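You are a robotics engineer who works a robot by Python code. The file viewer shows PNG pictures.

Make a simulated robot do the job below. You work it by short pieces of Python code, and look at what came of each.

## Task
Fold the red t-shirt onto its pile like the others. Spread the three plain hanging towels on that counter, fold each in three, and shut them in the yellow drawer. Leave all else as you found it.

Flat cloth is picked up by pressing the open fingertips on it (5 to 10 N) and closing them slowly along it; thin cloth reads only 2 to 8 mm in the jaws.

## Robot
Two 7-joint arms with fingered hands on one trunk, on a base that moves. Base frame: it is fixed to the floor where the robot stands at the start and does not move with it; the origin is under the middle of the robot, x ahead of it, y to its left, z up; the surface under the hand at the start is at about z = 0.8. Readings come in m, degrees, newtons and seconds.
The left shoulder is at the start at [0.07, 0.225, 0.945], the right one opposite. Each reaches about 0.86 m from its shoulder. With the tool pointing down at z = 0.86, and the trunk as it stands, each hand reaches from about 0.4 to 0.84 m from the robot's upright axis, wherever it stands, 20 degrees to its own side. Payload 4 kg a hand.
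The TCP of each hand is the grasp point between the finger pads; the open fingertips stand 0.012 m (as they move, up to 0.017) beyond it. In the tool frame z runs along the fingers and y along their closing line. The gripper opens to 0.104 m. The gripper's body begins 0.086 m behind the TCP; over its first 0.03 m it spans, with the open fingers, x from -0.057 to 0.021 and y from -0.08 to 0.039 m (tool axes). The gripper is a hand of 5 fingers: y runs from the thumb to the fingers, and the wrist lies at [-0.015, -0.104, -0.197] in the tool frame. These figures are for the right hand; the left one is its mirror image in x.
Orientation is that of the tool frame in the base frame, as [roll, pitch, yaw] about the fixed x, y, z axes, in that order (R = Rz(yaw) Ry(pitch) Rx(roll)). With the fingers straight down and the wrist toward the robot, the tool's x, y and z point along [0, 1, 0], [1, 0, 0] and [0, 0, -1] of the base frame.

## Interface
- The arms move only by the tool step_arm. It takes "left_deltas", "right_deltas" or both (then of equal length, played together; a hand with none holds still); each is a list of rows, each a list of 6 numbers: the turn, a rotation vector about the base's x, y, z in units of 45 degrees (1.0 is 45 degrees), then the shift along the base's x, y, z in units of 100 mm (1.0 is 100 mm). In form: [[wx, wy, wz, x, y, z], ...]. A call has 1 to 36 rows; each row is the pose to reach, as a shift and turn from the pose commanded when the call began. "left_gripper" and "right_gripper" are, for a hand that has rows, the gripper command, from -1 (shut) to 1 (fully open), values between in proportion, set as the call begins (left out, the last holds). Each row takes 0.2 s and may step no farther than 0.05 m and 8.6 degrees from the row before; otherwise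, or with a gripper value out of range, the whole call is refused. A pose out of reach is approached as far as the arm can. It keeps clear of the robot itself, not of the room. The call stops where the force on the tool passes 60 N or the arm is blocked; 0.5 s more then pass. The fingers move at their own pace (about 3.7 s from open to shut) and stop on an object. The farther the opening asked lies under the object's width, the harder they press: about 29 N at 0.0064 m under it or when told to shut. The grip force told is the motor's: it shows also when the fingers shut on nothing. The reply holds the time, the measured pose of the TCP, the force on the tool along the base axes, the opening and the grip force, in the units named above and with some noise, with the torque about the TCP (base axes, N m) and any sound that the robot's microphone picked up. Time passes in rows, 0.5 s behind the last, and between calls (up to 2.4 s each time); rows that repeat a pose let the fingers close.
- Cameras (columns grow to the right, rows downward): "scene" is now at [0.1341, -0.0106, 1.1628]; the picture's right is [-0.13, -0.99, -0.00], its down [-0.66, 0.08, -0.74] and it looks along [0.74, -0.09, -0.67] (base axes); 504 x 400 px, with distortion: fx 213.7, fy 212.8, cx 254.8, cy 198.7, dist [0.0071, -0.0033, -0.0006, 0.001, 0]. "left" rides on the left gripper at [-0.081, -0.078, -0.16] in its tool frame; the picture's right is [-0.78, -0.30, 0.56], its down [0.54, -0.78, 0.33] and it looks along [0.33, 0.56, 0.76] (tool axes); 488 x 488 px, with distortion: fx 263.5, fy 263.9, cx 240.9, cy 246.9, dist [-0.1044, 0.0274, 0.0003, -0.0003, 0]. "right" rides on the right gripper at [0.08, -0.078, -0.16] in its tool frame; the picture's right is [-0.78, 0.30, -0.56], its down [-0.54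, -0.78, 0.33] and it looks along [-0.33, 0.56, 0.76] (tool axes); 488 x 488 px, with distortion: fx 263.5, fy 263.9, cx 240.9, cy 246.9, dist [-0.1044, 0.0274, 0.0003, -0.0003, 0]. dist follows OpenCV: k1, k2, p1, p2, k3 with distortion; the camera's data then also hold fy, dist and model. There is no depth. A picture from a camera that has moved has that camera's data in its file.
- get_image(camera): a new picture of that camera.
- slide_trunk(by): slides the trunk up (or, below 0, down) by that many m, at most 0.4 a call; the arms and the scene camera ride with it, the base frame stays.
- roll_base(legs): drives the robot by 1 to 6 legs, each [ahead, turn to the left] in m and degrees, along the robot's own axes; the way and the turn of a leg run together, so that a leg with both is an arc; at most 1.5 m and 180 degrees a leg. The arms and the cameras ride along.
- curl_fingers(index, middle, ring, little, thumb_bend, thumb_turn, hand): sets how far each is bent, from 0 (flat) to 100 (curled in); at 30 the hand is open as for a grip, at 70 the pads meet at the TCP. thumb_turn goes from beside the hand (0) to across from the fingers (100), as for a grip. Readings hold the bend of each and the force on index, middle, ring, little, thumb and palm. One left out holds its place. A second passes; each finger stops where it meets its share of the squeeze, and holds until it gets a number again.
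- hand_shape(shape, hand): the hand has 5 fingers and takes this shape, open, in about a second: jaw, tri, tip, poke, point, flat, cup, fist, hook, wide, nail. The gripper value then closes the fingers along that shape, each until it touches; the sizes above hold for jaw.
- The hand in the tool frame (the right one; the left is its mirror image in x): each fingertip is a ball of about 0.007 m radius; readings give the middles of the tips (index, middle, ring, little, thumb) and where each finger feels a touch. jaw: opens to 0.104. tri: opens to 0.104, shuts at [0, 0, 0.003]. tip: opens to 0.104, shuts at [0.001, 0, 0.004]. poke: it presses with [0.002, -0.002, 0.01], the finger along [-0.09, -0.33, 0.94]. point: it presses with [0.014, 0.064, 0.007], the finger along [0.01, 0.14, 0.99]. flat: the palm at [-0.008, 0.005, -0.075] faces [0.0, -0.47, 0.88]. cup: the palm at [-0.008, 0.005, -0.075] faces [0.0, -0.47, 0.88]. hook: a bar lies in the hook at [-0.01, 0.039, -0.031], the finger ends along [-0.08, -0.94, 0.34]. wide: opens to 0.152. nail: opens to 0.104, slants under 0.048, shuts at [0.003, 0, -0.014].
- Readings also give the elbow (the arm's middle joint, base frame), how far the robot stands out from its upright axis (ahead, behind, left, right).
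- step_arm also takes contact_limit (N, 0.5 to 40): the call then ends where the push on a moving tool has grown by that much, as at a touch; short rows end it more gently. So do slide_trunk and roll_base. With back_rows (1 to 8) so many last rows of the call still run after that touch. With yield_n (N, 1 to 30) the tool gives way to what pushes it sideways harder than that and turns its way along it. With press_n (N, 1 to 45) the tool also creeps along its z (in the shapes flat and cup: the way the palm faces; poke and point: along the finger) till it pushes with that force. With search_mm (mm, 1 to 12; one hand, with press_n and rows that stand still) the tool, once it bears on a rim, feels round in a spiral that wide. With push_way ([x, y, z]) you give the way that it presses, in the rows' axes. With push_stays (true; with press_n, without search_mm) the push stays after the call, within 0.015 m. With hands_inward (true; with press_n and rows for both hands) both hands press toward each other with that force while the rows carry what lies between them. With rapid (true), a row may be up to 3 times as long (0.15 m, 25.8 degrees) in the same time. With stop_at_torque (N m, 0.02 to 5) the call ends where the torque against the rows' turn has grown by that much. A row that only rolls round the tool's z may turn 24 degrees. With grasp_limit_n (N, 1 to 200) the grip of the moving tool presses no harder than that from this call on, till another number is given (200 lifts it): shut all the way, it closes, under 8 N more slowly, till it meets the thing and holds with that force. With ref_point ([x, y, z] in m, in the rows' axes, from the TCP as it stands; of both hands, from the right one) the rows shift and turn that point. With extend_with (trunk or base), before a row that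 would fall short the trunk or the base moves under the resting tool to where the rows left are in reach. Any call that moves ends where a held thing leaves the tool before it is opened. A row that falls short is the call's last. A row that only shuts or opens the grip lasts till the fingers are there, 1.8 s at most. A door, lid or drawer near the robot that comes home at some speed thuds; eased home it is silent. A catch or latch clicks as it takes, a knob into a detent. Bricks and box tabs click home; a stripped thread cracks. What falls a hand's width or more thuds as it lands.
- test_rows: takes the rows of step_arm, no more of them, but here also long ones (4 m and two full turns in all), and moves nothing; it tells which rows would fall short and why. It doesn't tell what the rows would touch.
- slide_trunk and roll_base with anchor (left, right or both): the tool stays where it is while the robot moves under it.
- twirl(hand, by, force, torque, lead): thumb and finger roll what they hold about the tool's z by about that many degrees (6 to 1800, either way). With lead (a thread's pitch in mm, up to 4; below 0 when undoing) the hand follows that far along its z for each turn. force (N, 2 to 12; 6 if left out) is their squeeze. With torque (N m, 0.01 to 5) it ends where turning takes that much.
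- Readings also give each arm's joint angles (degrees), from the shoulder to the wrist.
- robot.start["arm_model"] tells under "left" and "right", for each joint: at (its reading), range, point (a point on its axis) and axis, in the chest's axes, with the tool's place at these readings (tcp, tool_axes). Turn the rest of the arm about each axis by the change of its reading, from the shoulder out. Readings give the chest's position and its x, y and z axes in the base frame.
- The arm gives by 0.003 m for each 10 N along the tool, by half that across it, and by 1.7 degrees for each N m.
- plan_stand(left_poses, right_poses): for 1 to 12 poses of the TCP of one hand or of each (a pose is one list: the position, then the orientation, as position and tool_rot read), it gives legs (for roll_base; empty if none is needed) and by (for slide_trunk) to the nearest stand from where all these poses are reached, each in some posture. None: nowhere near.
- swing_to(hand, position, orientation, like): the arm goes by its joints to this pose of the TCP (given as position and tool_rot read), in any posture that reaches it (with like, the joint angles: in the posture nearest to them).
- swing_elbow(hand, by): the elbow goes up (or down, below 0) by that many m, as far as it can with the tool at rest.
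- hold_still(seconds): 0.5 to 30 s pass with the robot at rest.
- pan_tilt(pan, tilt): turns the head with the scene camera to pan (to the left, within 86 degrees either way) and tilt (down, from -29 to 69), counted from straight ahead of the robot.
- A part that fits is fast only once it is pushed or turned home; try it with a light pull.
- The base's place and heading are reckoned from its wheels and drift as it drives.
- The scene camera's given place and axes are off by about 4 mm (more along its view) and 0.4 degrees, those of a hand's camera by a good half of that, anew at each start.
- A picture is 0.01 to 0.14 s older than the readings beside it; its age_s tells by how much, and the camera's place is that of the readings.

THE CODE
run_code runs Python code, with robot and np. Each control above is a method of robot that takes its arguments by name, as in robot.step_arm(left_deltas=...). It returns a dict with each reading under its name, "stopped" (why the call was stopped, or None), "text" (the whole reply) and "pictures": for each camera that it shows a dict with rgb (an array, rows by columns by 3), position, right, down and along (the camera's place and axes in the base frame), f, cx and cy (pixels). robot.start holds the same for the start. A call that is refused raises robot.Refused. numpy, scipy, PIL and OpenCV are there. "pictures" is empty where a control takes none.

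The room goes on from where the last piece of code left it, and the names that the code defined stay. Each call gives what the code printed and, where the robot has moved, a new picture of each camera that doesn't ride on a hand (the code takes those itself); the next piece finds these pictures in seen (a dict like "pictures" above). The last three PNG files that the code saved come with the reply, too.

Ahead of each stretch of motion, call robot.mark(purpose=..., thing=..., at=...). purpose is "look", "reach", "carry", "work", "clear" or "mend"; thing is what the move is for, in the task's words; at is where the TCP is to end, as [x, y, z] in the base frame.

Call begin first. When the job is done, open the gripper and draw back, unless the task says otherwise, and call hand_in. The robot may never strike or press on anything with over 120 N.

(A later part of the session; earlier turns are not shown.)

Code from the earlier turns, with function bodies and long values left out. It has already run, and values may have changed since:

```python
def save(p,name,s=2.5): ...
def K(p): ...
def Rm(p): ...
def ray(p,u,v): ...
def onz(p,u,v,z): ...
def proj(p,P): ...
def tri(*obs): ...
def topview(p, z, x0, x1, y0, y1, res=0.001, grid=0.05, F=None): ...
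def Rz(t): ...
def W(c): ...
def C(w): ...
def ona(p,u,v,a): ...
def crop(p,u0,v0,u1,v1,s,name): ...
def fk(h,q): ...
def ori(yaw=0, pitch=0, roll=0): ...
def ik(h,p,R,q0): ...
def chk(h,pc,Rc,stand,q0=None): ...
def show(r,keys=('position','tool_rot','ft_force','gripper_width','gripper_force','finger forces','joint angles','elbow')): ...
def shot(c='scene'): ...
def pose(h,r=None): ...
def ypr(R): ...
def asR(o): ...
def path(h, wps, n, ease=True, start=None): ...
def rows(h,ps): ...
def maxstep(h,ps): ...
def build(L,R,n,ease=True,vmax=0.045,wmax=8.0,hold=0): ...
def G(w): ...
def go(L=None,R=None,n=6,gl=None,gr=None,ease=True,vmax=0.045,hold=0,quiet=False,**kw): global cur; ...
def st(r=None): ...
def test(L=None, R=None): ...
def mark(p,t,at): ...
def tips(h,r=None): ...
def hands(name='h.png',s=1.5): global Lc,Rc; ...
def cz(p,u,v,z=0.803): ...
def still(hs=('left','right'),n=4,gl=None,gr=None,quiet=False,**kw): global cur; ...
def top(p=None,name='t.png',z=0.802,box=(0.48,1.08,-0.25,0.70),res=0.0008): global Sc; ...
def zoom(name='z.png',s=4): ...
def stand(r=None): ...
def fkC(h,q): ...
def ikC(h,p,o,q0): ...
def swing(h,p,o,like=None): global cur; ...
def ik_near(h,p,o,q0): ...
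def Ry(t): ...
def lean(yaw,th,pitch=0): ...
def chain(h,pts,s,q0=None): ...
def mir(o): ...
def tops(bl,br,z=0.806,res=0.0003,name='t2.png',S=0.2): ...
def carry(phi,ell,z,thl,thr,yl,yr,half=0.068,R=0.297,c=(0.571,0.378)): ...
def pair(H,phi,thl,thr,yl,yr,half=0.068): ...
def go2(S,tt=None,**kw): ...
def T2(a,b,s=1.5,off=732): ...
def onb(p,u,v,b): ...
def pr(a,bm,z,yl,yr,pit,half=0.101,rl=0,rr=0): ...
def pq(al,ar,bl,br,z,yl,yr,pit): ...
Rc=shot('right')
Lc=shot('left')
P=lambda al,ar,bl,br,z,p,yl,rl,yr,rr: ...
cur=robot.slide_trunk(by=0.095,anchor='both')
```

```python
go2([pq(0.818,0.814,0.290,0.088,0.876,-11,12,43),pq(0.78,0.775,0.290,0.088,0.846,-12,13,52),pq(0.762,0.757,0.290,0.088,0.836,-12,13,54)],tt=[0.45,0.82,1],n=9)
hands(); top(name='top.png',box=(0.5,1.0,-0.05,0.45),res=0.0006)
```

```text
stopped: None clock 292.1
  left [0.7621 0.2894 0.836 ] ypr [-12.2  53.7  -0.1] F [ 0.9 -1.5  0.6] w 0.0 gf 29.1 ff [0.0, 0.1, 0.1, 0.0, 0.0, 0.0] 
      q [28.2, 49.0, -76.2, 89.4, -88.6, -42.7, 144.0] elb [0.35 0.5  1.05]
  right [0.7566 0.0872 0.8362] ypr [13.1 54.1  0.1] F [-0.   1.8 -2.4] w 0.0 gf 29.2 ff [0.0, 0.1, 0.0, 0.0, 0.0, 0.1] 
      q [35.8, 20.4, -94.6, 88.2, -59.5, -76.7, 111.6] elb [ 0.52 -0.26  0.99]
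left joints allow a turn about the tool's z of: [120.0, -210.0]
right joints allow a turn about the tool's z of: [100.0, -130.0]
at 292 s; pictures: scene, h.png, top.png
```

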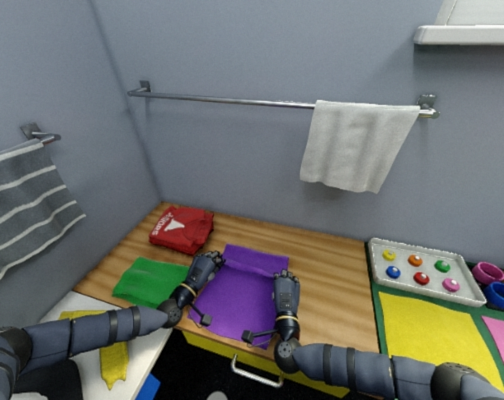

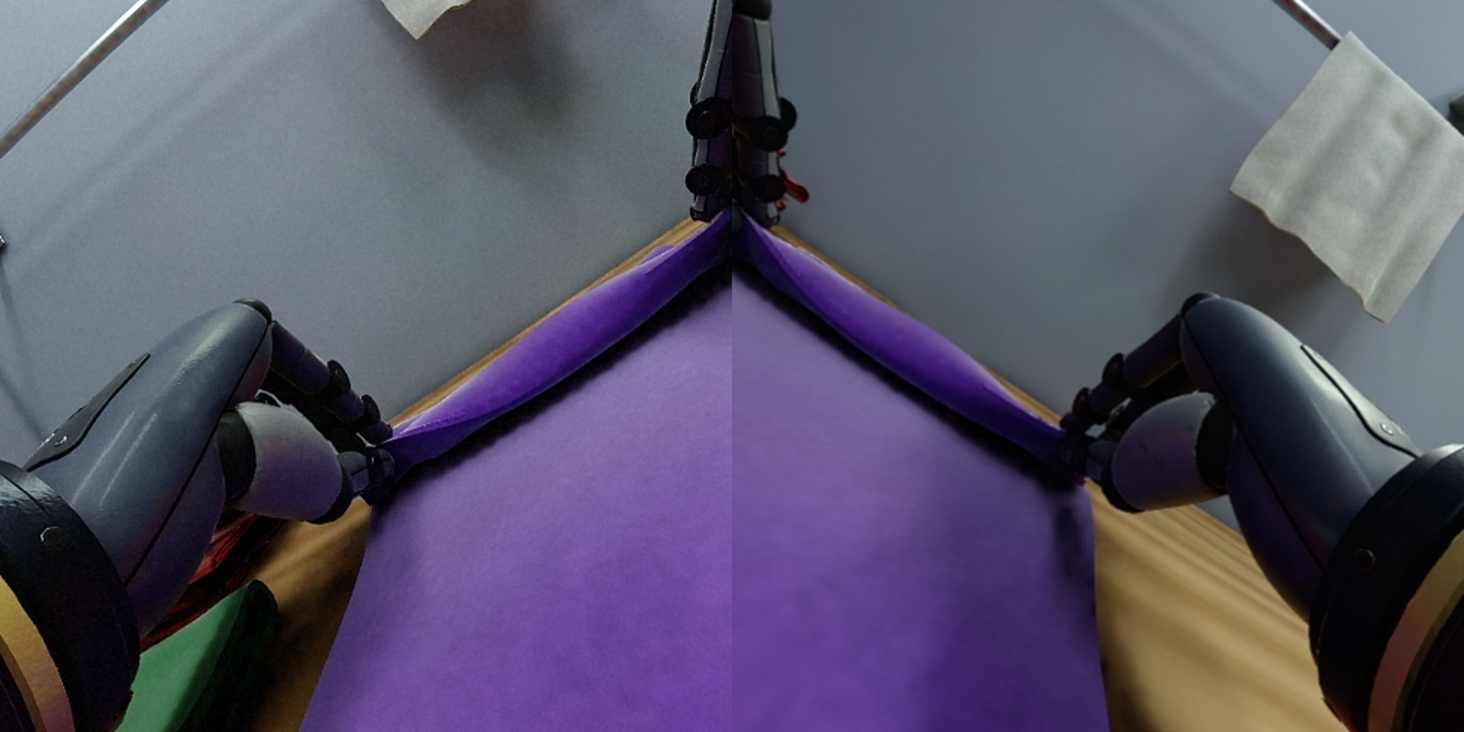

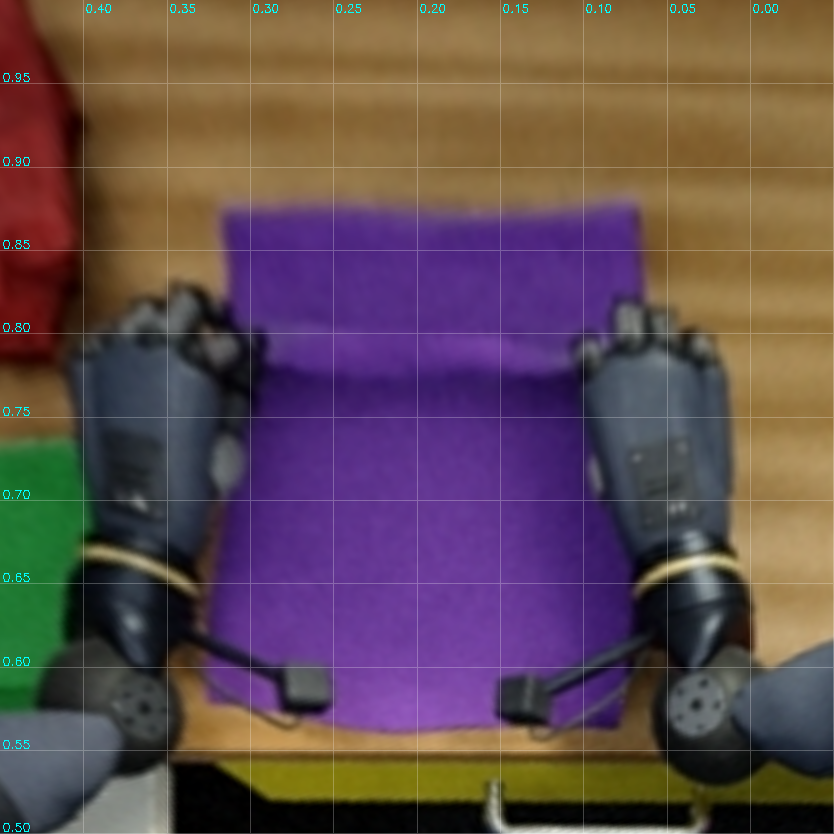

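```python
mark('clear','purple towel',(0.77,0.29,0.895))
go2([pq(0.748,0.744,0.291,0.087,0.843,-12,13,53),pq(0.735,0.731,0.291,0.086,0.862,-12,13,45),pq(0.768,0.765,0.290,0.086,0.895,-10,12,25)],n=8,gl=0.03,gr=0.03)
hands(); top(name='top.png',box=(0.5,1.0,-0.05,0.45),res=0.0006)
```

```text
stopped: None clock 294.5
  left [0.7671 0.29   0.8951] ypr [-10.1  25.2   0.2] F [2.2 0.4 2.4] w 0.0307 gf 0.0 ff [0.0, 0.0, 0.0, 0.1, 0.0, 0.0] 
      q [53.6, 57.4, -86.0, 109.6, -5.5, -36.3, 82.5] elb [0.39 0.54 1.13]
  right [0.7653 0.0863 0.8953] ypr [12.  25.1 -0.2] F [ 0.1  0.2 -1.9] w 0.0294 gf 0.1 ff [0.0, 0.0, 0.1, 0.1, 0.1, 0.0] 
      q [45.1, 23.7, -80.7, 107.4, -12.7, -78.1, 81.0] elb [ 0.56 -0.27  1.03]
left joints allow a turn about the tool's z of: [310.0, -140.0]
right joints allow a turn about the tool's z of: [80.0, -90.0]
at 294 s; pictures: scene, h.png, top.png
```

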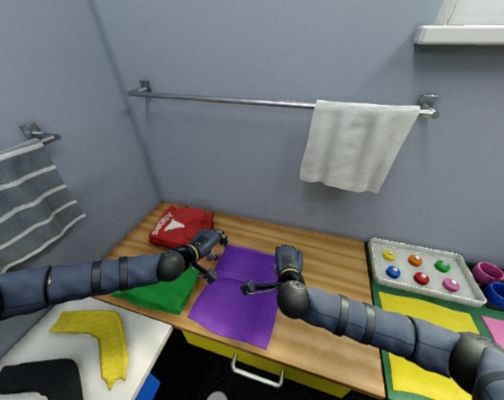

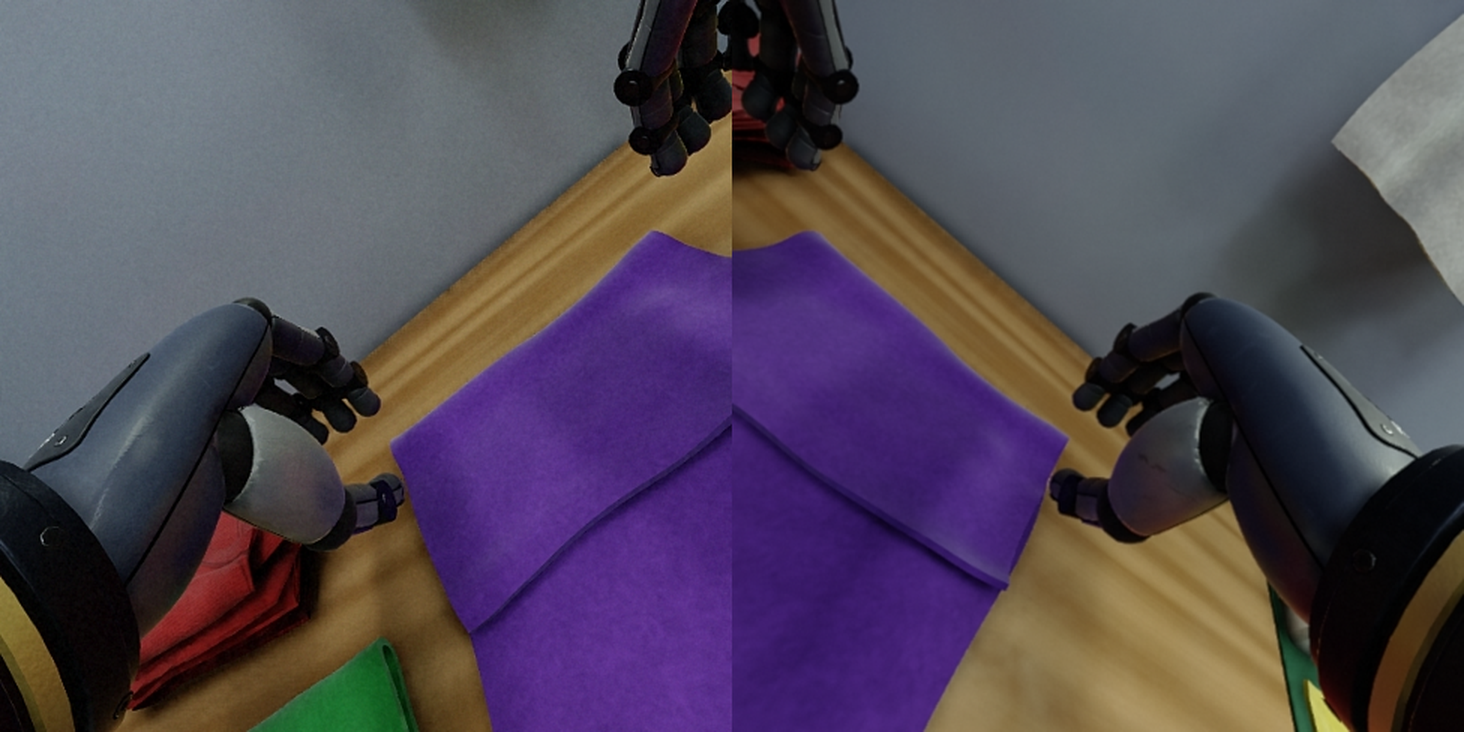

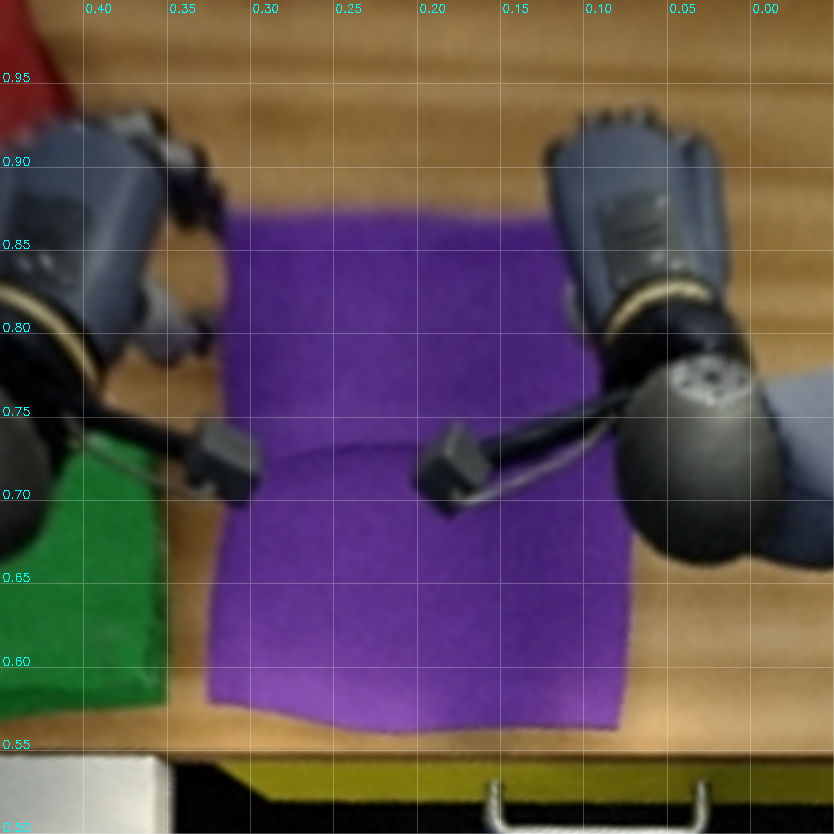

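```python
print(T2((391,443),(811,231)),T2((653,231),(1068,439)))
print(cz(Lc,471/1.5,632/1.5,0.808),cz(Rc,(1007-732)/1.5,586/1.5,0.808))
mark('reach','purple towel',(0.845,0.285,0.816))
go2([pq(0.822,0.82,0.287,0.087,0.885,-9,12,5),pq(0.846,0.845,0.285,0.088,0.848,-9,12,-9)],n=7,gl=0.048,gr=0.048)
hands()
```

```text
(array([0.845, 0.306, 0.826]), [0.0007, 0.0007]) (array([0.846, 0.071, 0.828]), [0.0009, 0.0009])
[0.7091 0.3078 0.808 ] [0.7361 0.063  0.808 ]
stopped: None clock 296.5
  left [0.8466 0.2858 0.8482] ypr [-8.9 -8.9 -0.3] F [ 3.  -0.7  3. ] w 0.0469 gf 0.0 ff [0.1, 0.0, 0.1, 0.0, 0.0, 0.1] 
      q [78.1, 31.6, -104.9, 70.1, 71.2, -41.7, 33.2] elb [0.53 0.45 1.18]
  right [0.8451 0.0882 0.8485] ypr [12.1 -9.   0.1] F [ 2.1  0.  -1.1] w 0.0462 gf 0.0 ff [0.0, 0.0, 0.0, 0.0, 0.0, 0.0] 
      q [57.4, 12.3, -70.9, 70.2, 34.6, -70.8, 52.7] elb [ 0.61 -0.2   1.08]
left joints allow a turn about the tool's z of: [60.0, -100.0]
right joints allow a turn about the tool's z of: [70.0, -80.0]
at 297 s; pictures: scene, h.png
```

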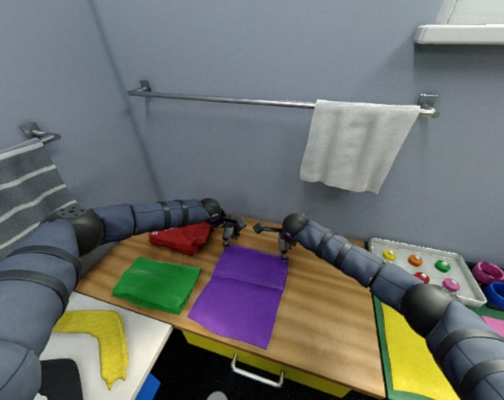

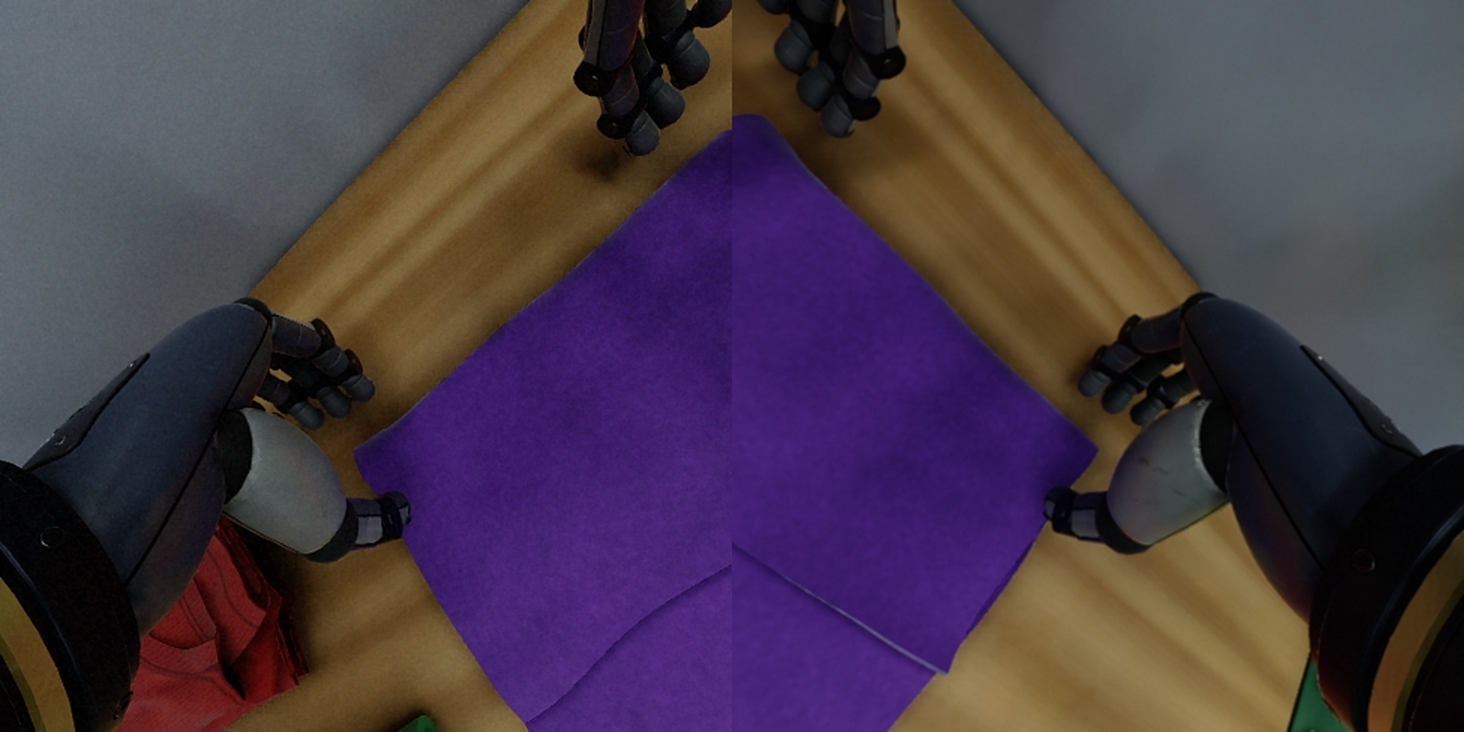

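```python
go2([pq(0.845,0.845,0.286,0.088,0.8205,-9,12,-9)],n=3,quiet=True)
go2([pq(0.844,0.844,0.286,0.088,0.8160,-9,12,-9)],n=9,gl=0,gr=0,ease=False)
hands('h0.png')
mark('work','purple towel',(0.59,0.296,0.837))
go2([pq(0.833,0.833,0.286,0.088,0.85,-9,12,-3),pq(0.797,0.797,0.287,0.089,0.89,-9,12,6),pq(0.728,0.726,0.289,0.091,0.916,-10,12,18)],n=9)
hands()
```

```text
stopped: None clock 301.9
  left [0.8441 0.2858 0.8182] ypr [-8.9 -9.   0.1] F [ 1.6 -2.4  6.7] w 0.0 gf 29.0 ff [0.0, 0.0, 0.1, 0.1, 0.1, 0.0] 
      q [75.8, 29.8, -106.8, 67.0, 70.1, -38.5, 33.9] elb [0.53 0.44 1.17]
  right [0.8441 0.0882 0.8177] ypr [12.1 -9.   0.1] F [0.5 1.3 0.8] w 0.0 gf 29.7 ff [0.1, 0.1, 0.0, 0.1, 0.0, 0.1] 
      q [55.8, 11.3, -72.9, 66.6, 33.6, -66.5, 53.2] elb [ 0.61 -0.2   1.07]
left joints allow a turn about the tool's z of: [50.0, -90.0]
right joints allow a turn about the tool's z of: [60.0, -80.0]
stopped: None clock 304.3
  left [0.7281 0.2889 0.9139] ypr [-10.   17.8   0.2] F [ 1.7 -2.1  3.4] w 0.0 gf 28.5 ff [0.0, 0.1, 0.1, 0.0, 0.0, 0.1] 
      q [64.9, 61.8, -95.3, 118.6, 8.6, -42.1, 77.0] elb [0.38 0.55 1.17]
  right [0.7265 0.0903 0.9153] ypr [11.5 17.8  0. ] F [ 0.6  1.6 -2. ] w 0.0 gf 29.1 ff [0.1, 0.1, 0.0, 0.1, 0.1, 0.0] 
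      q [48.7, 22.5, -81.2, 114.2, -2.3, -88.2, 79.8] elb [ 0.58 -0.27  1.04]
left joints allow a turn about the tool's z of: [50.0, -120.0]
right joints allow a turn about the tool's z of: [60.0, -90.0]
at 304 s; pictures: scene, h0.png, h.png
```

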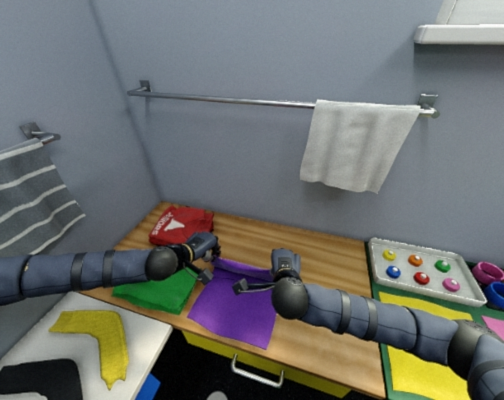

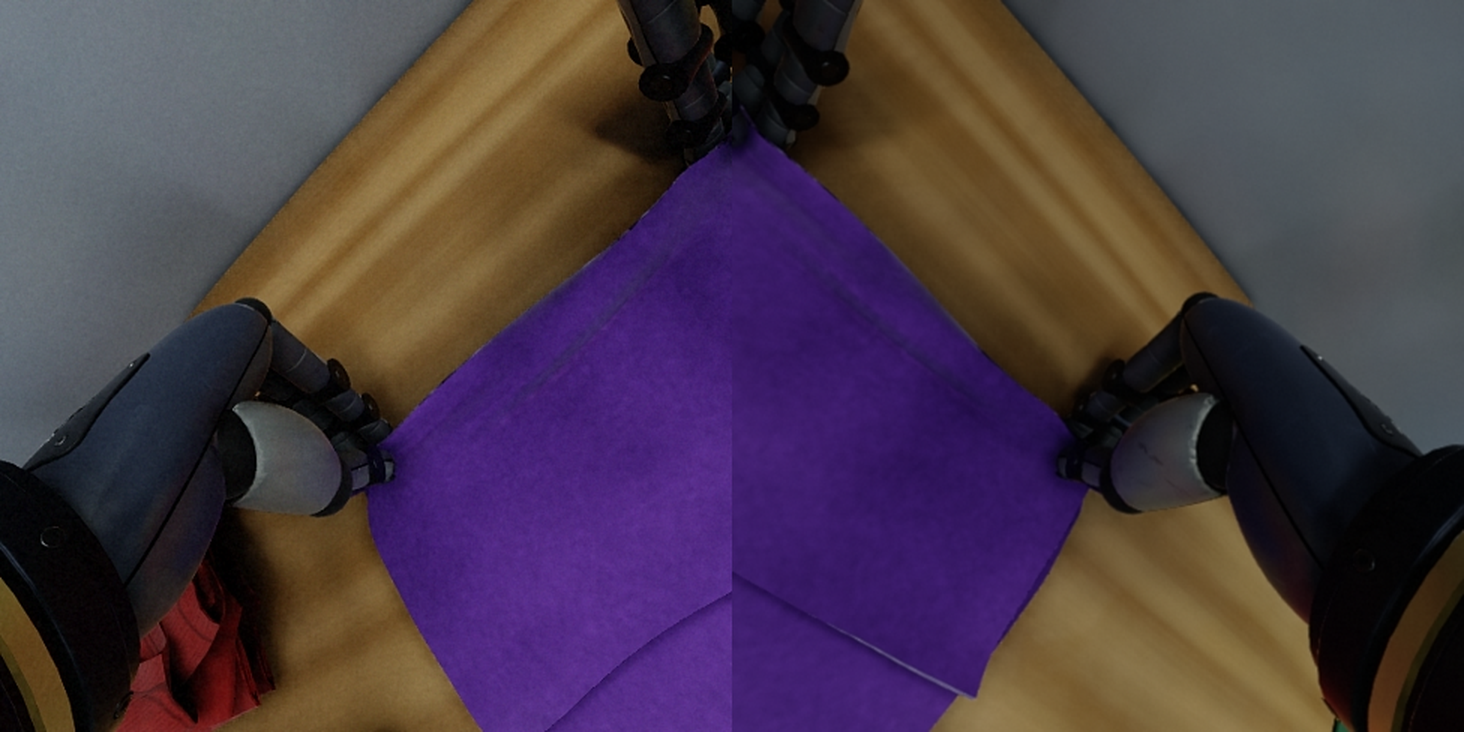

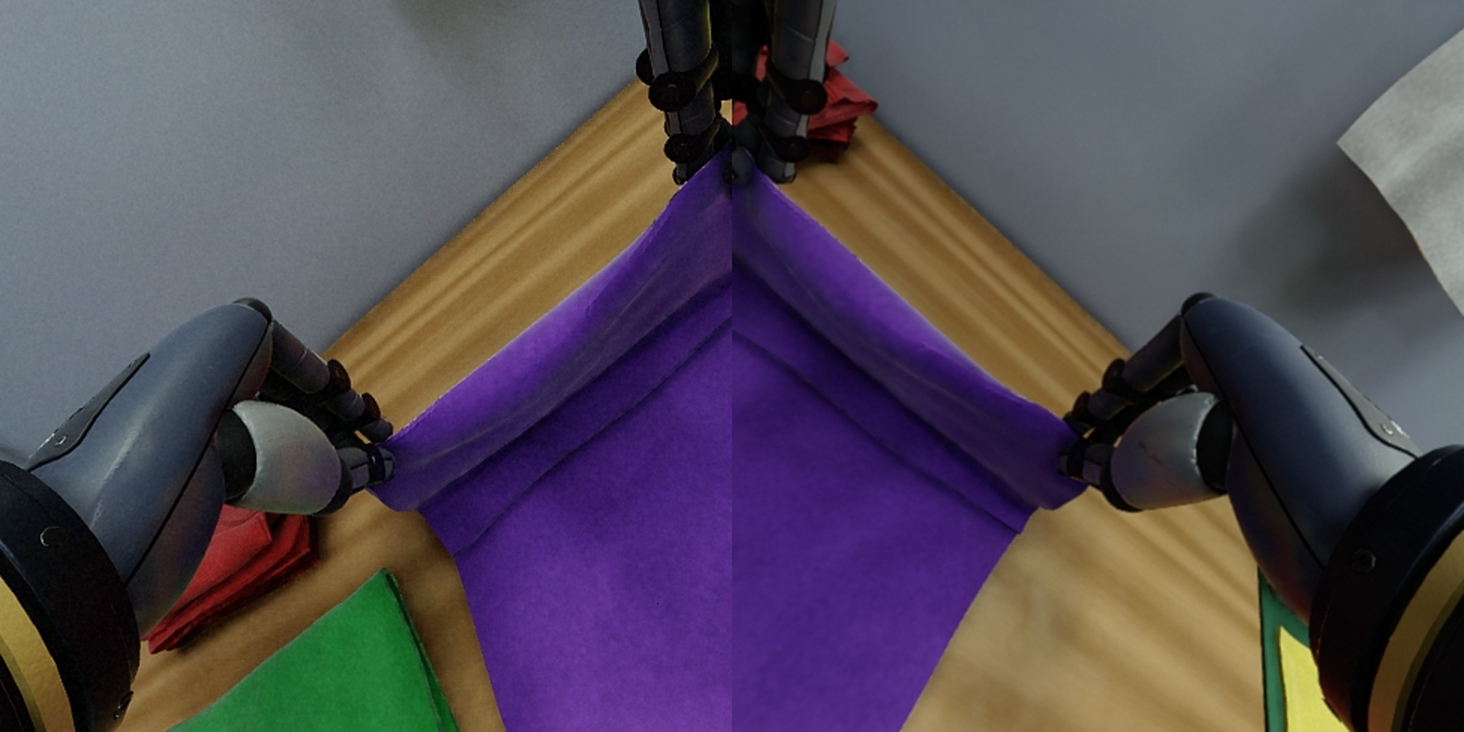

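```python
go2([pq(0.67,0.665,0.293,0.095,0.908,-11,12,26),pq(0.623,0.614,0.296,0.098,0.875,-12,13,34),pq(0.594,0.583,0.298,0.100,0.838,-13,14,41)],n=9)
hands(); top(name='top.png',box=(0.45,0.85,-0.05,0.45),res=0.0005)
```

```text
stopped: None clock 306.8
  left [0.5941 0.2983 0.8381] ypr [-13.2  41.3   0. ] F [2.6 1.1 1.7] w 0.0 gf 28.9 ff [0.1, 0.0, 0.0, 0.0, 0.0, 0.0] 
      q [27.9, 69.4, -95.7, 116.8, -77.3, -52.8, 131.1] elb [0.29 0.56 1.13]
  right [0.5826 0.1004 0.8375] ypr [14.1 40.9  0.1] F [ 0.4  1.8 -0.3] w 0.0 gf 28.8 ff [0.0, 0.0, 0.0, 0.0, 0.1, 0.0] 
      q [31.7, 17.2, -108.4, 109.1, -51.7, -98.4, 98.8] elb [ 0.5  -0.25  0.97]
left joints allow a turn about the tool's z of: [90.0, -180.0]
right joints allow a turn about the tool's z of: [90.0, -160.0]
at 307 s; pictures: scene, h.png, top.png
```

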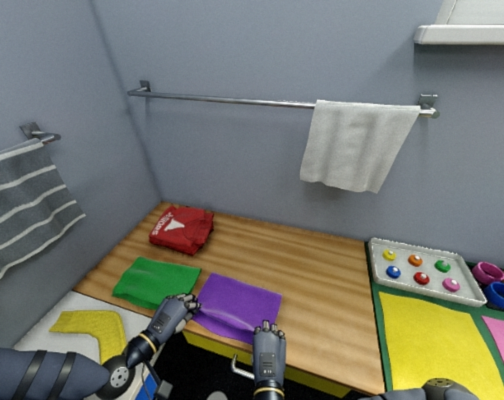

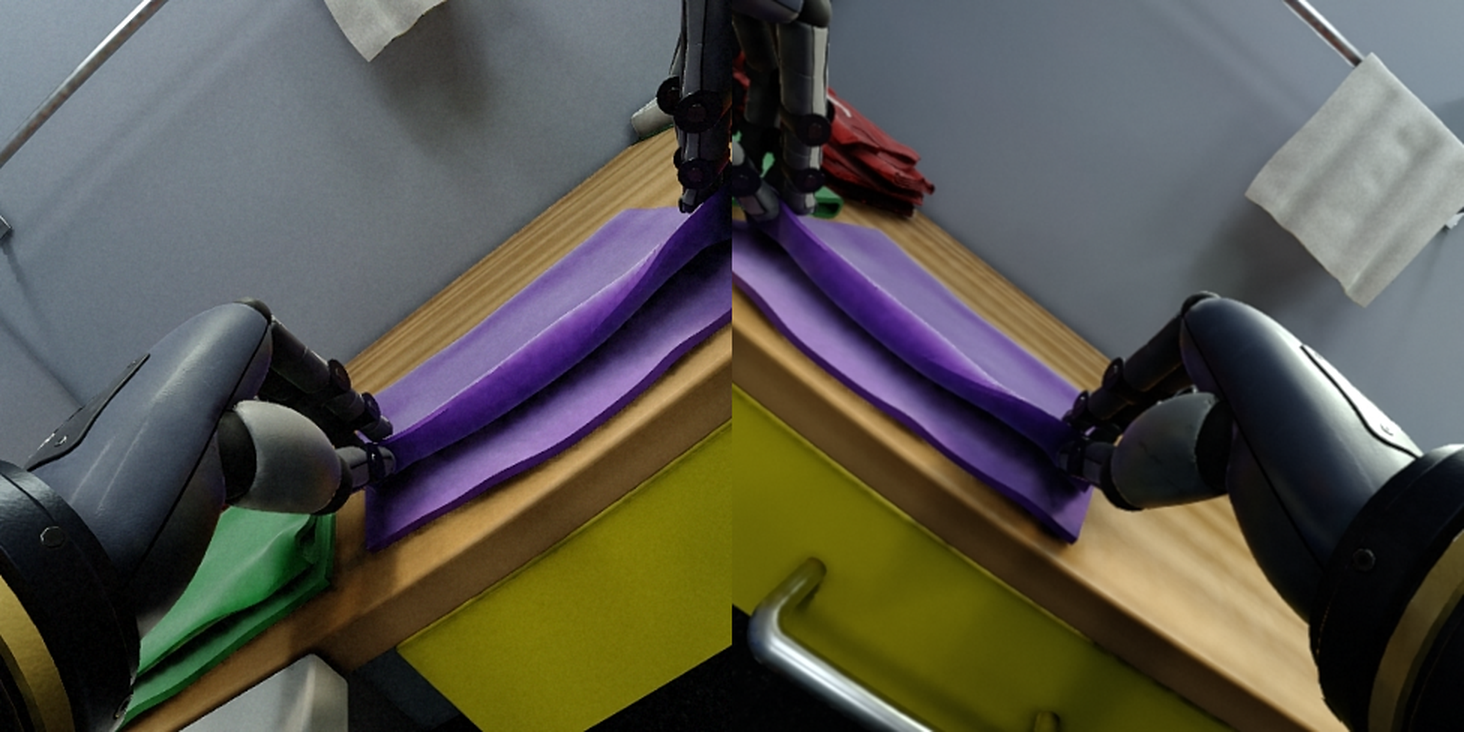

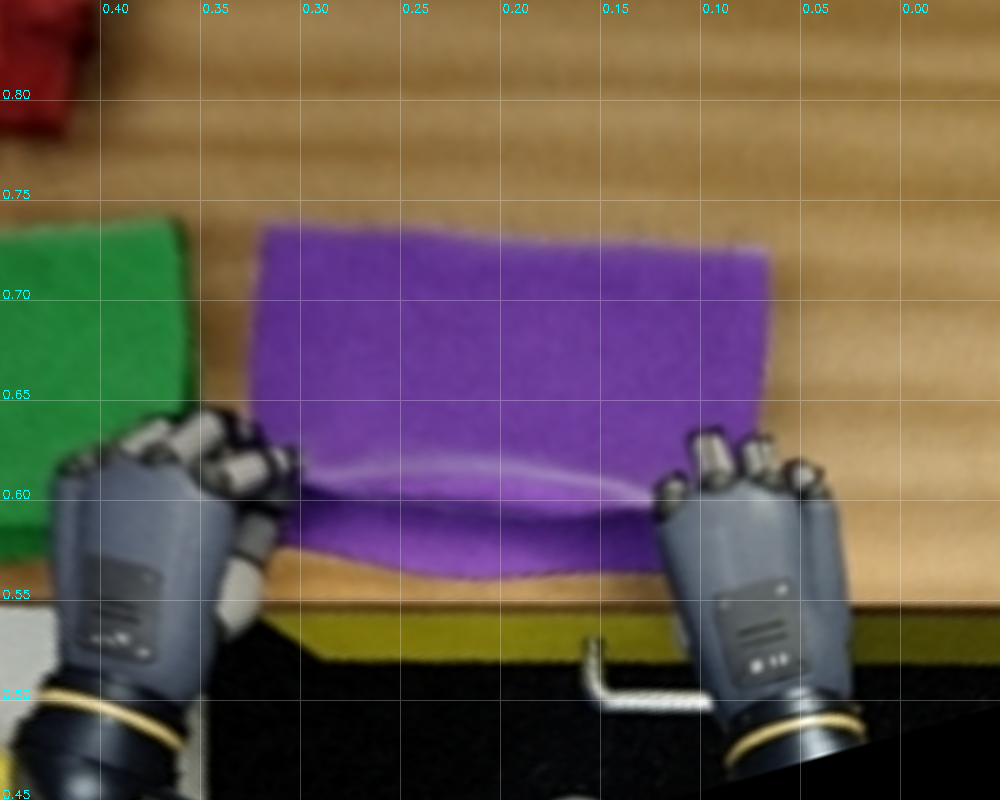

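```python
go2([pq(0.586,0.576,0.298,0.100,0.836,-13,14,42)],n=2,quiet=True)
mark('clear','purple towel',(0.62,0.26,0.92))
go2([pq(0.571,0.561,0.299,0.099,0.843,-13,14,42),pq(0.560,0.552,0.299,0.097,0.865,-13,14,40),pq(0.63,0.63,0.26,0.04,0.93,-14,14,42)],tt=[0.3,0.55,1],n=9,gl=0.036,gr=0.036)
hands(); top(name='top.png',box=(0.48,1.08,-0.35,0.40),res=0.0007)
```

```text
stopped: None clock 310.6
  left [0.6309 0.2603 0.9293] ypr [-13.9  42.1   0.2] F [ 2.5 -0.2  3.6] w 0.035 gf 0.1 ff [0.0, 0.1, 0.0, 0.0, 0.0, 0.0] 
      q [35.1, 71.2, -89.7, 131.3, -57.1, -48.9, 112.1] elb [0.3  0.57 1.15]
  right [0.6301 0.0403 0.93  ] ypr [14.2 41.9 -0.4] F [ 1.5  1.1 -1.5] w 0.037 gf 0.0 ff [0.1, 0.1, 0.0, 0.0, 0.0, 0.0] 
      q [34.4, 31.9, -97.2, 129.5, -48.6, -93.4, 87.0] elb [ 0.51 -0.32  1.01]
left joints allow a turn about the tool's z of: [50.0, -140.0]
right joints allow a turn about the tool's z of: [90.0, -200.0]
at 311 s; pictures: scene, h.png, top.png
```

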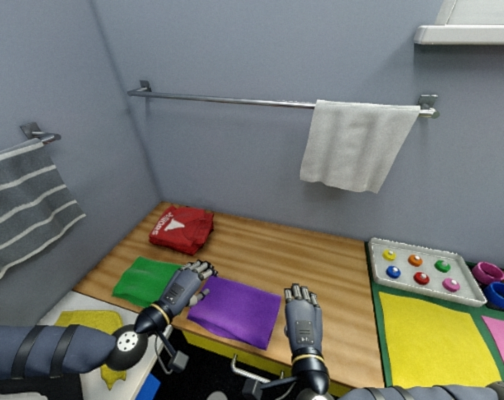

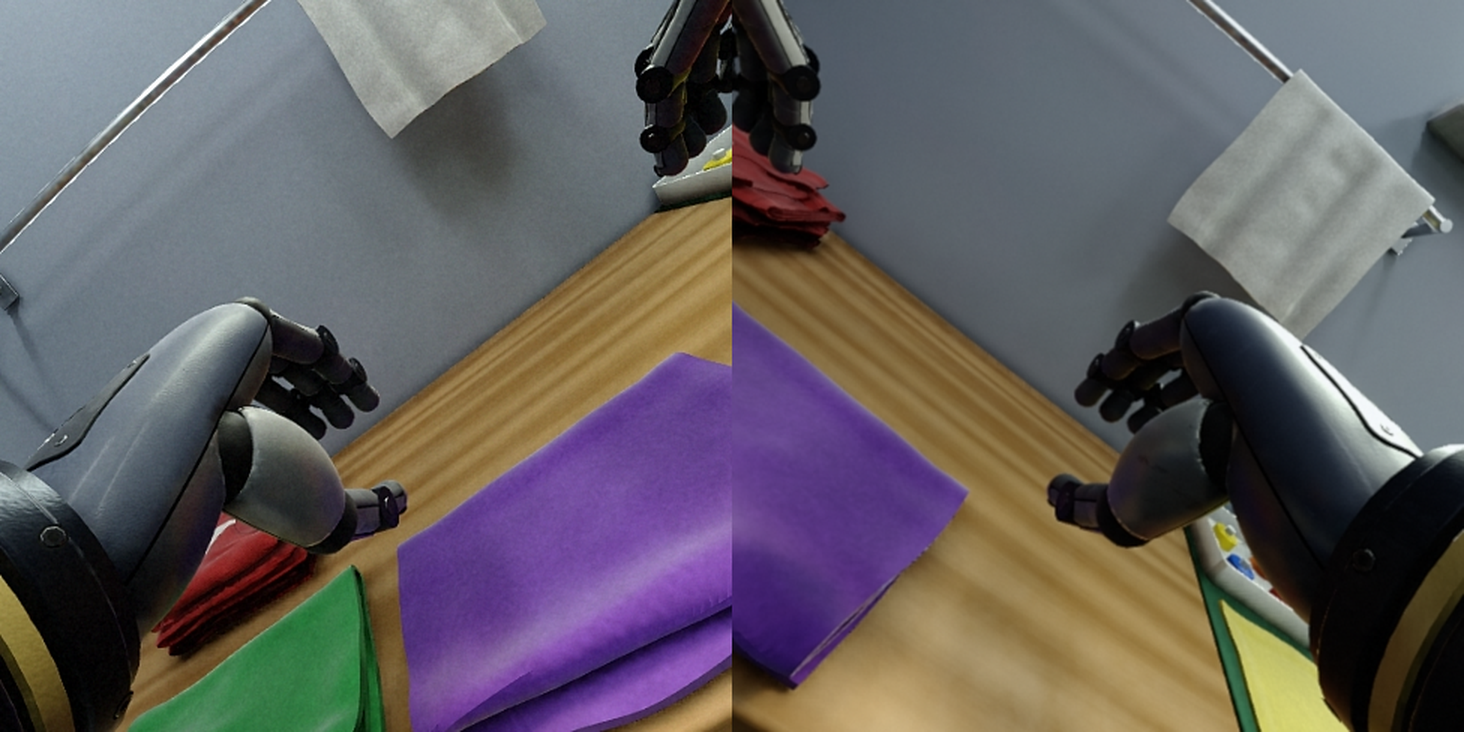

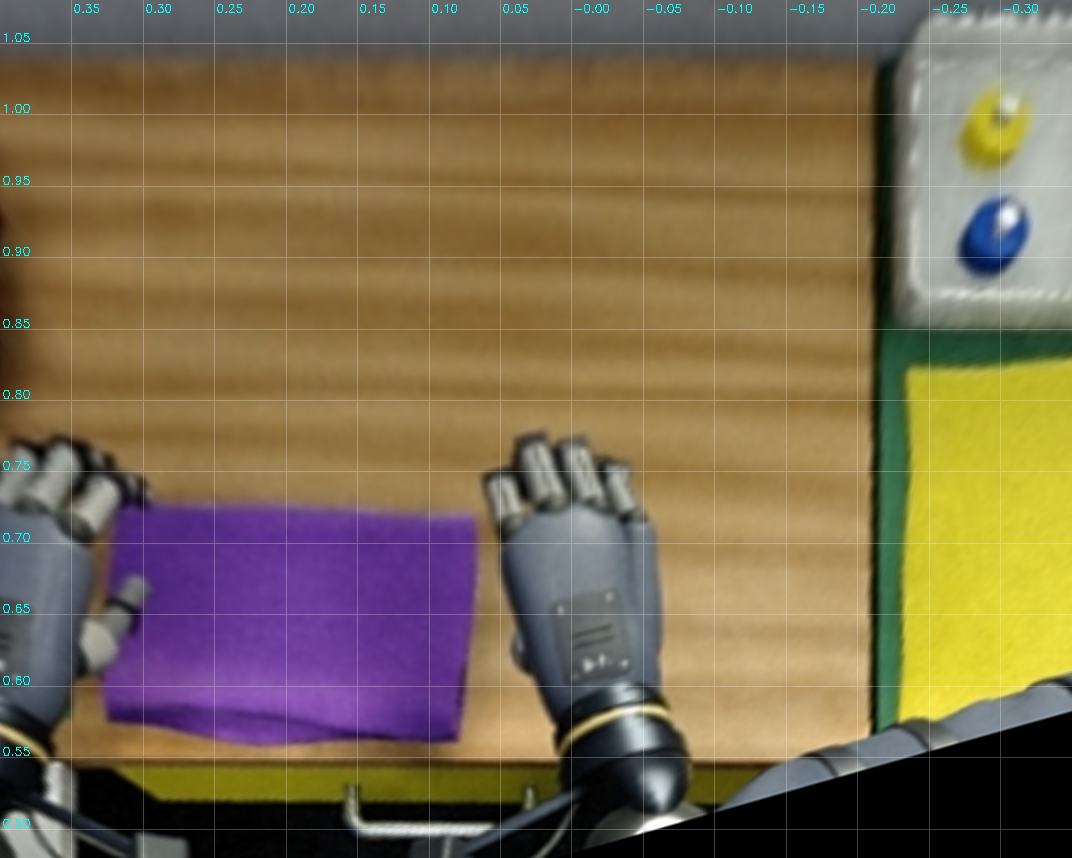

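```python
print(T2((392,137),(1168,221)))
Sc=shot()
for s in ((0.229,0.022,7.9,1.15),(0.229,0.022,7.9,1.10),(0.229,0.022,-3,1.15)):
    print(s)
    S=[P(a,a,bl,br,z,p,yl,rl,yr,rr) for a,bl,br,z,p,yl,rl,yr,rr in ((0.77,0.14,-0.06,1.02,70,-14,5,8,-3),(0.89,0.052,-0.135,1.105,113,-14,14,-4,-6),(0.95,0.052,-0.135,1.115,113,-14,14,-4,-6),(0.785,0.057,-0.14,1.29,88,-14,5,6,0))]
    chain('left',[x[0] for x in S],s); chain('right',[x[1] for x in S],s)
print('lay')
for s in ((0.229,0.015,-3,1.15),(0.229,0.015,-3,1.25)):
    print(s)
    S=[pr(0.74,-0.065,1.07,-20,20,68),pr(0.96,-0.065,0.828,-10,8,15),pr(0.98,-0.065,0.813,-10,8,0),pr(0.76,-0.065,0.836,-13,12,54),pr(0.72,-0.065,0.915,-12,10,18),pr(0.62,-0.065,0.875,-13,12,34),pr(0.58,-0.065,0.836,-14,13,42)]
    chain('left',[x[0] for x in S],s); chain('right',[x[1] for x in S],s)
```

```text
(array([0.951, 0.07 , 1.099]), [0.0001, 0.0001])
(0.229, 0.022, 7.9, 1.15)
  l [0.77 0.14 1.02] err 0.0 marg 20 q [ 38.  41. -64. 124. -52. -46.  87.] elb [0.41 0.48 0.95] wr [0.56 0.21 0.99]
  l [0.89  0.052 1.105] err 0.0 marg 30 q [  63.   13.  -84.   68. -109.  -68.  142.] elb [0.55 0.35 1.  ] wr [0.77 0.14 0.94]
  l [0.95  0.052 1.115] err 0.0 marg 18 q [  71.    4.  -93.   46. -101.  -73.  154.] elb [0.58 0.3  1.04] wr [0.83 0.14 0.95]
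  l [0.785 0.057 1.29 ] err 0.0 marg 24 q [ 67.  20. -58. 120. -31. -55.  68.] elb [0.55 0.39 1.04] wr [0.6  0.13 1.19]
  r [ 0.77 -0.06  1.02] err 0.0 marg 10 q [ 27.  47. -58. 134. -56. -67.  82.] elb [ 0.48 -0.4   0.95] wr [ 0.55 -0.11  0.99]
  r [ 0.89  -0.135  1.105] err 0.0 marg 43 q [  41.   43.  -58.   92. -103.  -72.  123.] elb [ 0.53 -0.38  0.97] wr [ 0.75 -0.16  0.93]
  r [ 0.95  -0.135  1.115] err 0.0 marg 42 q [  52.   39.  -65.   78. -100.  -72.  130.] elb [ 0.57 -0.35  0.99] wr [ 0.81 -0.16  0.94]
  r [ 0.785 -0.14   1.29 ] err 0.0 marg 5 q [ 47.  55. -30. 139. -24. -60.  70.] elb [ 0.52 -0.43  1.03] wr [ 0.59 -0.18  1.19]
(0.229, 0.022, 7.9, 1.1)
  l [0.77 0.14 1.02] err 0.0 marg 16 q [ 38.  38. -56. 128. -38. -46.  73.] elb [0.41 0.47 0.89] wr [0.56 0.21 0.99]
  l [0.89  0.052 1.105] err 0.0 marg 31 q [  62.   14.  -74.   73. -112.  -58.  141.] elb [0.54 0.36 0.95] wr [0.77 0.14 0.94]
  l [0.95  0.052 1.115] err 0.0 marg 21 q [ 75.   7. -91.  53. -99. -68. 151.] elb [0.58 0.32 1.01] wr [0.83 0.14 0.95]
  l [0.785 0.057 1.29 ] err 0.0 marg 26 q [ 76.  20. -57. 118. -23. -57.  67.] elb [0.56 0.39 1.04] wr [0.6  0.13 1.19]
  r [ 0.77 -0.06  1.02] err 0.0 marg 5 q [ 33.  47. -55. 139. -45. -70.  74.] elb [ 0.5  -0.4   0.91] wr [ 0.55 -0.11  0.99]
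  r [ 0.89  -0.135  1.105] err 0.0 marg 46 q [ 43.  44. -54.  98. -99. -65. 119.] elb [ 0.53 -0.38  0.93] wr [ 0.75 -0.16  0.93]
  r [ 0.95  -0.135  1.115] err 0.0 marg 46 q [ 55.  41. -63.  84. -96. -67. 126.] elb [ 0.57 -0.36  0.96] wr [ 0.81 -0.16  0.94]
  r [ 0.785 -0.14   1.29 ] err 0.0 marg 7 q [ 59.  53. -31. 137. -13. -63.  64.] elb [ 0.55 -0.42  1.01] wr [ 0.59 -0.18  1.19]
(0.229, 0.022, -3, 1.15)
  l [0.77 0.14 1.02] err 0.0 marg 12 q [ 30.  54. -59. 132. -55. -54.  91.] elb [0.44 0.5  0.98] wr [0.56 0.21 0.99]
  l [0.89  0.052 1.105] err 0.0 marg 36 q [  55.   29.  -73.   81. -110.  -65.  136.] elb [0.57 0.37 0.98] wr [0.77 0.14 0.94]
  l [0.95  0.052 1.115] err 0.0 marg 27 q [  68.   23.  -87.   64. -101.  -72.  145.] elb [0.6  0.34 1.03] wr [0.83 0.14 0.95]
  l [0.785 0.057 1.29 ] err 0.0 marg 15 q [ 64.  33. -52. 129. -29. -60.  64.] elb [0.58 0.39 1.03] wr [0.6  0.13 1.19]
  r [ 0.77 -0.06  1.02] err 0.0 marg 18 q [ 33.  35. -63. 126. -54. -59.  79.] elb [ 0.44 -0.39  0.92] wr [ 0.55 -0.11  0.99]
  r [ 0.89  -0.135  1.105] err 0.0 marg 43 q [  53.   30.  -71.   82. -102.  -72.  127.] elb [ 0.52 -0.36  0.98] wr [ 0.75 -0.16  0.93]
  r [ 0.95  -0.135  1.115] err 0.0 marg 36 q [ 61.  23. -75.  65. -99. -73. 136.] elb [ 0.56 -0.33  1.  ] wr [ 0.81 -0.16  0.94]
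  r [ 0.785 -0.14   1.29 ] err 0.0 marg 13 q [ 56.  40. -42. 131. -27. -56.  68.] elb [ 0.5  -0.42  1.02] wr [ 0.59 -0.18  1.19]
lay
(0.229, 0.015, -3, 1.15)
  l [0.74  0.036 1.07 ] err 0.0 marg 7 q [ 36.  37. -58. 137. -39. -60.  71.] elb [0.49 0.41 0.93] wr [0.54 0.13 1.05]
  l [0.96  0.036 0.828] err 0.0 marg 39 q [ 59.  16. -65.  69.  20. -53.  50.] elb [0.59 0.3  0.99] wr [0.81 0.08 0.99]
  l [0.98  0.036 0.813] err 0.0 marg 30 q [ 71.   7. -75.  43.  48. -53.  36.] elb [0.62 0.24 1.05] wr [0.88 0.07 1.01]
  l [0.76  0.036 0.836] err 0.0 marg 32 q [ 23.  32. -69. 112. -59. -59.  91.] elb [0.44 0.39 0.89] wr [0.55 0.1  0.87]
  l [0.72  0.036 0.915] err 0.0 marg 14 q [ 56.  33. -72. 130.  12. -92.  71.] elb [0.56 0.38 0.99] wr [0.57 0.08 1.07]
  l [0.62  0.036 0.875] err 0.0 marg 3 q [ 10.  29. -65. 141. -39. -80.  57.] elb [0.38 0.38 0.86] wr [0.43 0.09 0.98]
  l [0.58  0.036 0.836] err 0.0 marg 9 q [-10.  30. -62. 135. -65. -61.  67.] elb [0.27 0.39 0.86] wr [0.38 0.1  0.91]
  r [ 0.74  -0.166  1.07 ] err 0.0 marg 7 q [ 31.  66. -49. 137. -43. -39. 101.] elb [ 0.36 -0.51  1.03] wr [ 0.54 -0.26  1.05]
  r [ 0.96  -0.166  0.828] err 0.0 marg 48 q [ 55.  25. -56.  70.  29. -47.  33.] elb [ 0.54 -0.35  0.98] wr [ 0.81 -0.2   0.99]
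  r [ 0.98  -0.166  0.813] err 0.0 marg 38 q [ 69.  15. -68.  44.  53. -51.  19.] elb [ 0.59 -0.3   1.04] wr [ 0.88 -0.2   1.01]
  r [ 0.76  -0.166  0.836] err 0.0 marg 30 q [  7.  44. -44. 114. -63. -33.  99.] elb [ 0.32 -0.43  0.91] wr [ 0.55 -0.23  0.87]
  r [ 0.72  -0.166  0.915] err 0.0 marg 10 q [ 46.  55. -58. 134.  22. -71.  60.] elb [ 0.43 -0.48  1.02] wr [ 0.56 -0.21  1.07]
  r [ 0.62  -0.166  0.875] err 12.2 marg 0 q [-10.  56. -35. 144. -27. -49.  67.] elb [ 0.26 -0.48  0.96] wr [ 0.44 -0.23  0.97]
  r [ 0.58  -0.166  0.836] err 0.0 marg 4 q [ -8.  65. -58. 140. -63. -54.  97.] elb [ 0.26 -0.5   0.99] wr [ 0.38 -0.23  0.91]
(0.229, 0.015, -3, 1.25)
  l [0.74  0.036 1.07 ] err 0.0 marg 17 q [ 28.  39. -67. 127. -62. -56.  90.] elb [0.45 0.42 1.02] wr [0.54 0.13 1.05]
  l [0.96  0.036 0.828] err 0.0 marg 35 q [ 54.  12. -71.  55.  13. -40.  58.] elb [0.58 0.27 1.07] wr [0.81 0.08 0.99]
  l [0.98  0.036 0.813] err 0.1 marg 13 q [ 66.  -5. -76.  15.  53. -35.  23.] elb [0.61 0.17 1.12] wr [0.88 0.07 1.01]
  l [0.76  0.036 0.836] err 0.0 marg 51 q [ 20.  28. -72.  93. -74. -56. 110.] elb [0.43 0.37 0.97] wr [0.55 0.1  0.87]
  l [0.72  0.036 0.915] err 0.0 marg 22 q [ 13.  17. -43. 122. -12. -75.  40.] elb [0.4  0.32 0.94] wr [0.57 0.08 1.07]
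  l [0.62  0.036 0.875] err 0.0 marg 18 q [ -7.  27. -56. 126. -51. -58.  65.] elb [0.29 0.37 0.95] wr [0.43 0.09 0.98]
  l [0.58  0.036 0.836] err 0.0 marg 27 q [ -9.  31. -65. 117. -76. -57.  89.] elb [0.28 0.39 0.96] wr [0.38 0.1  0.91]
  r [ 0.74  -0.166  1.07 ] err 0.0 marg 18 q [ 24.  62. -58. 126. -72. -42. 120.] elb [ 0.35 -0.5   1.1 ] wr [ 0.54 -0.26  1.05]
  r [ 0.96  -0.166  0.828] err 0.0 marg 43 q [ 52.  20. -62.  55.  25. -32.  37.] elb [ 0.53 -0.32  1.06] wr [ 0.81 -0.2   0.99]
  r [ 0.98  -0.166  0.813] err 0.1 marg 15 q [ 65.   4. -70.  17.  62. -35.   4.] elb [ 0.59 -0.23  1.12] wr [ 0.88 -0.2   1.01]
  r [ 0.76  -0.166  0.836] err 0.0 marg 45 q [  3.  35. -43.  95. -96. -29. 127.] elb [ 0.31 -0.39  0.97] wr [ 0.55 -0.23  0.87]
  r [ 0.72  -0.166  0.915] err 0.0 marg 19 q [ 13.  40. -36. 125.   8. -62.  41.] elb [ 0.35 -0.42  1.  ] wr [ 0.56 -0.21  1.07]
  r [ 0.62  -0.166  0.875] err 0.0 marg 14 q [ -6.  55. -50. 130. -46. -46.  85.] elb [ 0.26 -0.47  1.05] wr [ 0.43 -0.22  0.98]
  r [ 0.58  -0.166  0.836] err 0.0 marg 23 q [ -8.  56. -62. 121. -78. -50. 111.] elb [ 0.25 -0.48  1.05] wr [ 0.38 -0.23  0.91]
at 311 s; pictures: none, as the robot has not moved
```

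```python
mark('reach','white towel',(0.89,0.052,1.105))
cur=robot.roll_base(legs=[[0,-11]]); print(stand(),pose('left')[0].round(3),pose('right')[0].round(3))
go2([P(0.78,0.77,0.11,-0.095,1.03,72,-16,6,4,-3)],n=7,gl=0.06,gr=0.06,quiet=True)
cur=robot.slide_trunk(by=-0.10,anchor='both')
go2([P(0.89,0.885,0.052,-0.135,1.105,113,-14,16,-8,-4)],n=8)
hands(); top(name='top.png',box=(0.48,1.08,-0.35,0.40),res=0.0008)
```

```text
(np.float64(0.22897163038913287), np.float64(0.021434842591965177), np.float64(-3.1216224515505475), np.float64(1.2482)) [0.669 0.178 0.929] [ 0.626 -0.038  0.93 ]
stopped: None clock 317.9
  left [0.8892 0.0519 1.1047] ypr [-14.3 113.1  15.8] F [ 2.6 -1.4  4.2] w 0.0587 gf 0.0 ff [0.0, 0.1, 0.1, 0.0, 0.1, 0.0] 
      q [59.0, 30.7, -79.2, 81.5, -107.1, -66.8, 135.5] elb [0.57 0.38 1.  ]
  right [ 0.8837 -0.1348  1.1048] ypr [ -8.  113.1  -4.1] F [ 1.6  1.7 -3.9] w 0.0591 gf 0.0 ff [0.1, 0.1, 0.0, 0.0, 0.0, 0.0] 
      q [61.3, 29.6, -85.2, 82.7, -90.1, -83.5, 120.7] elb [ 0.54 -0.37  1.01]
left joints allow a turn about the tool's z of: [150.0, -180.0]
right joints allow a turn about the tool's z of: [100.0, -270.0]
at 318 s; pictures: scene, h.png, top.png
```

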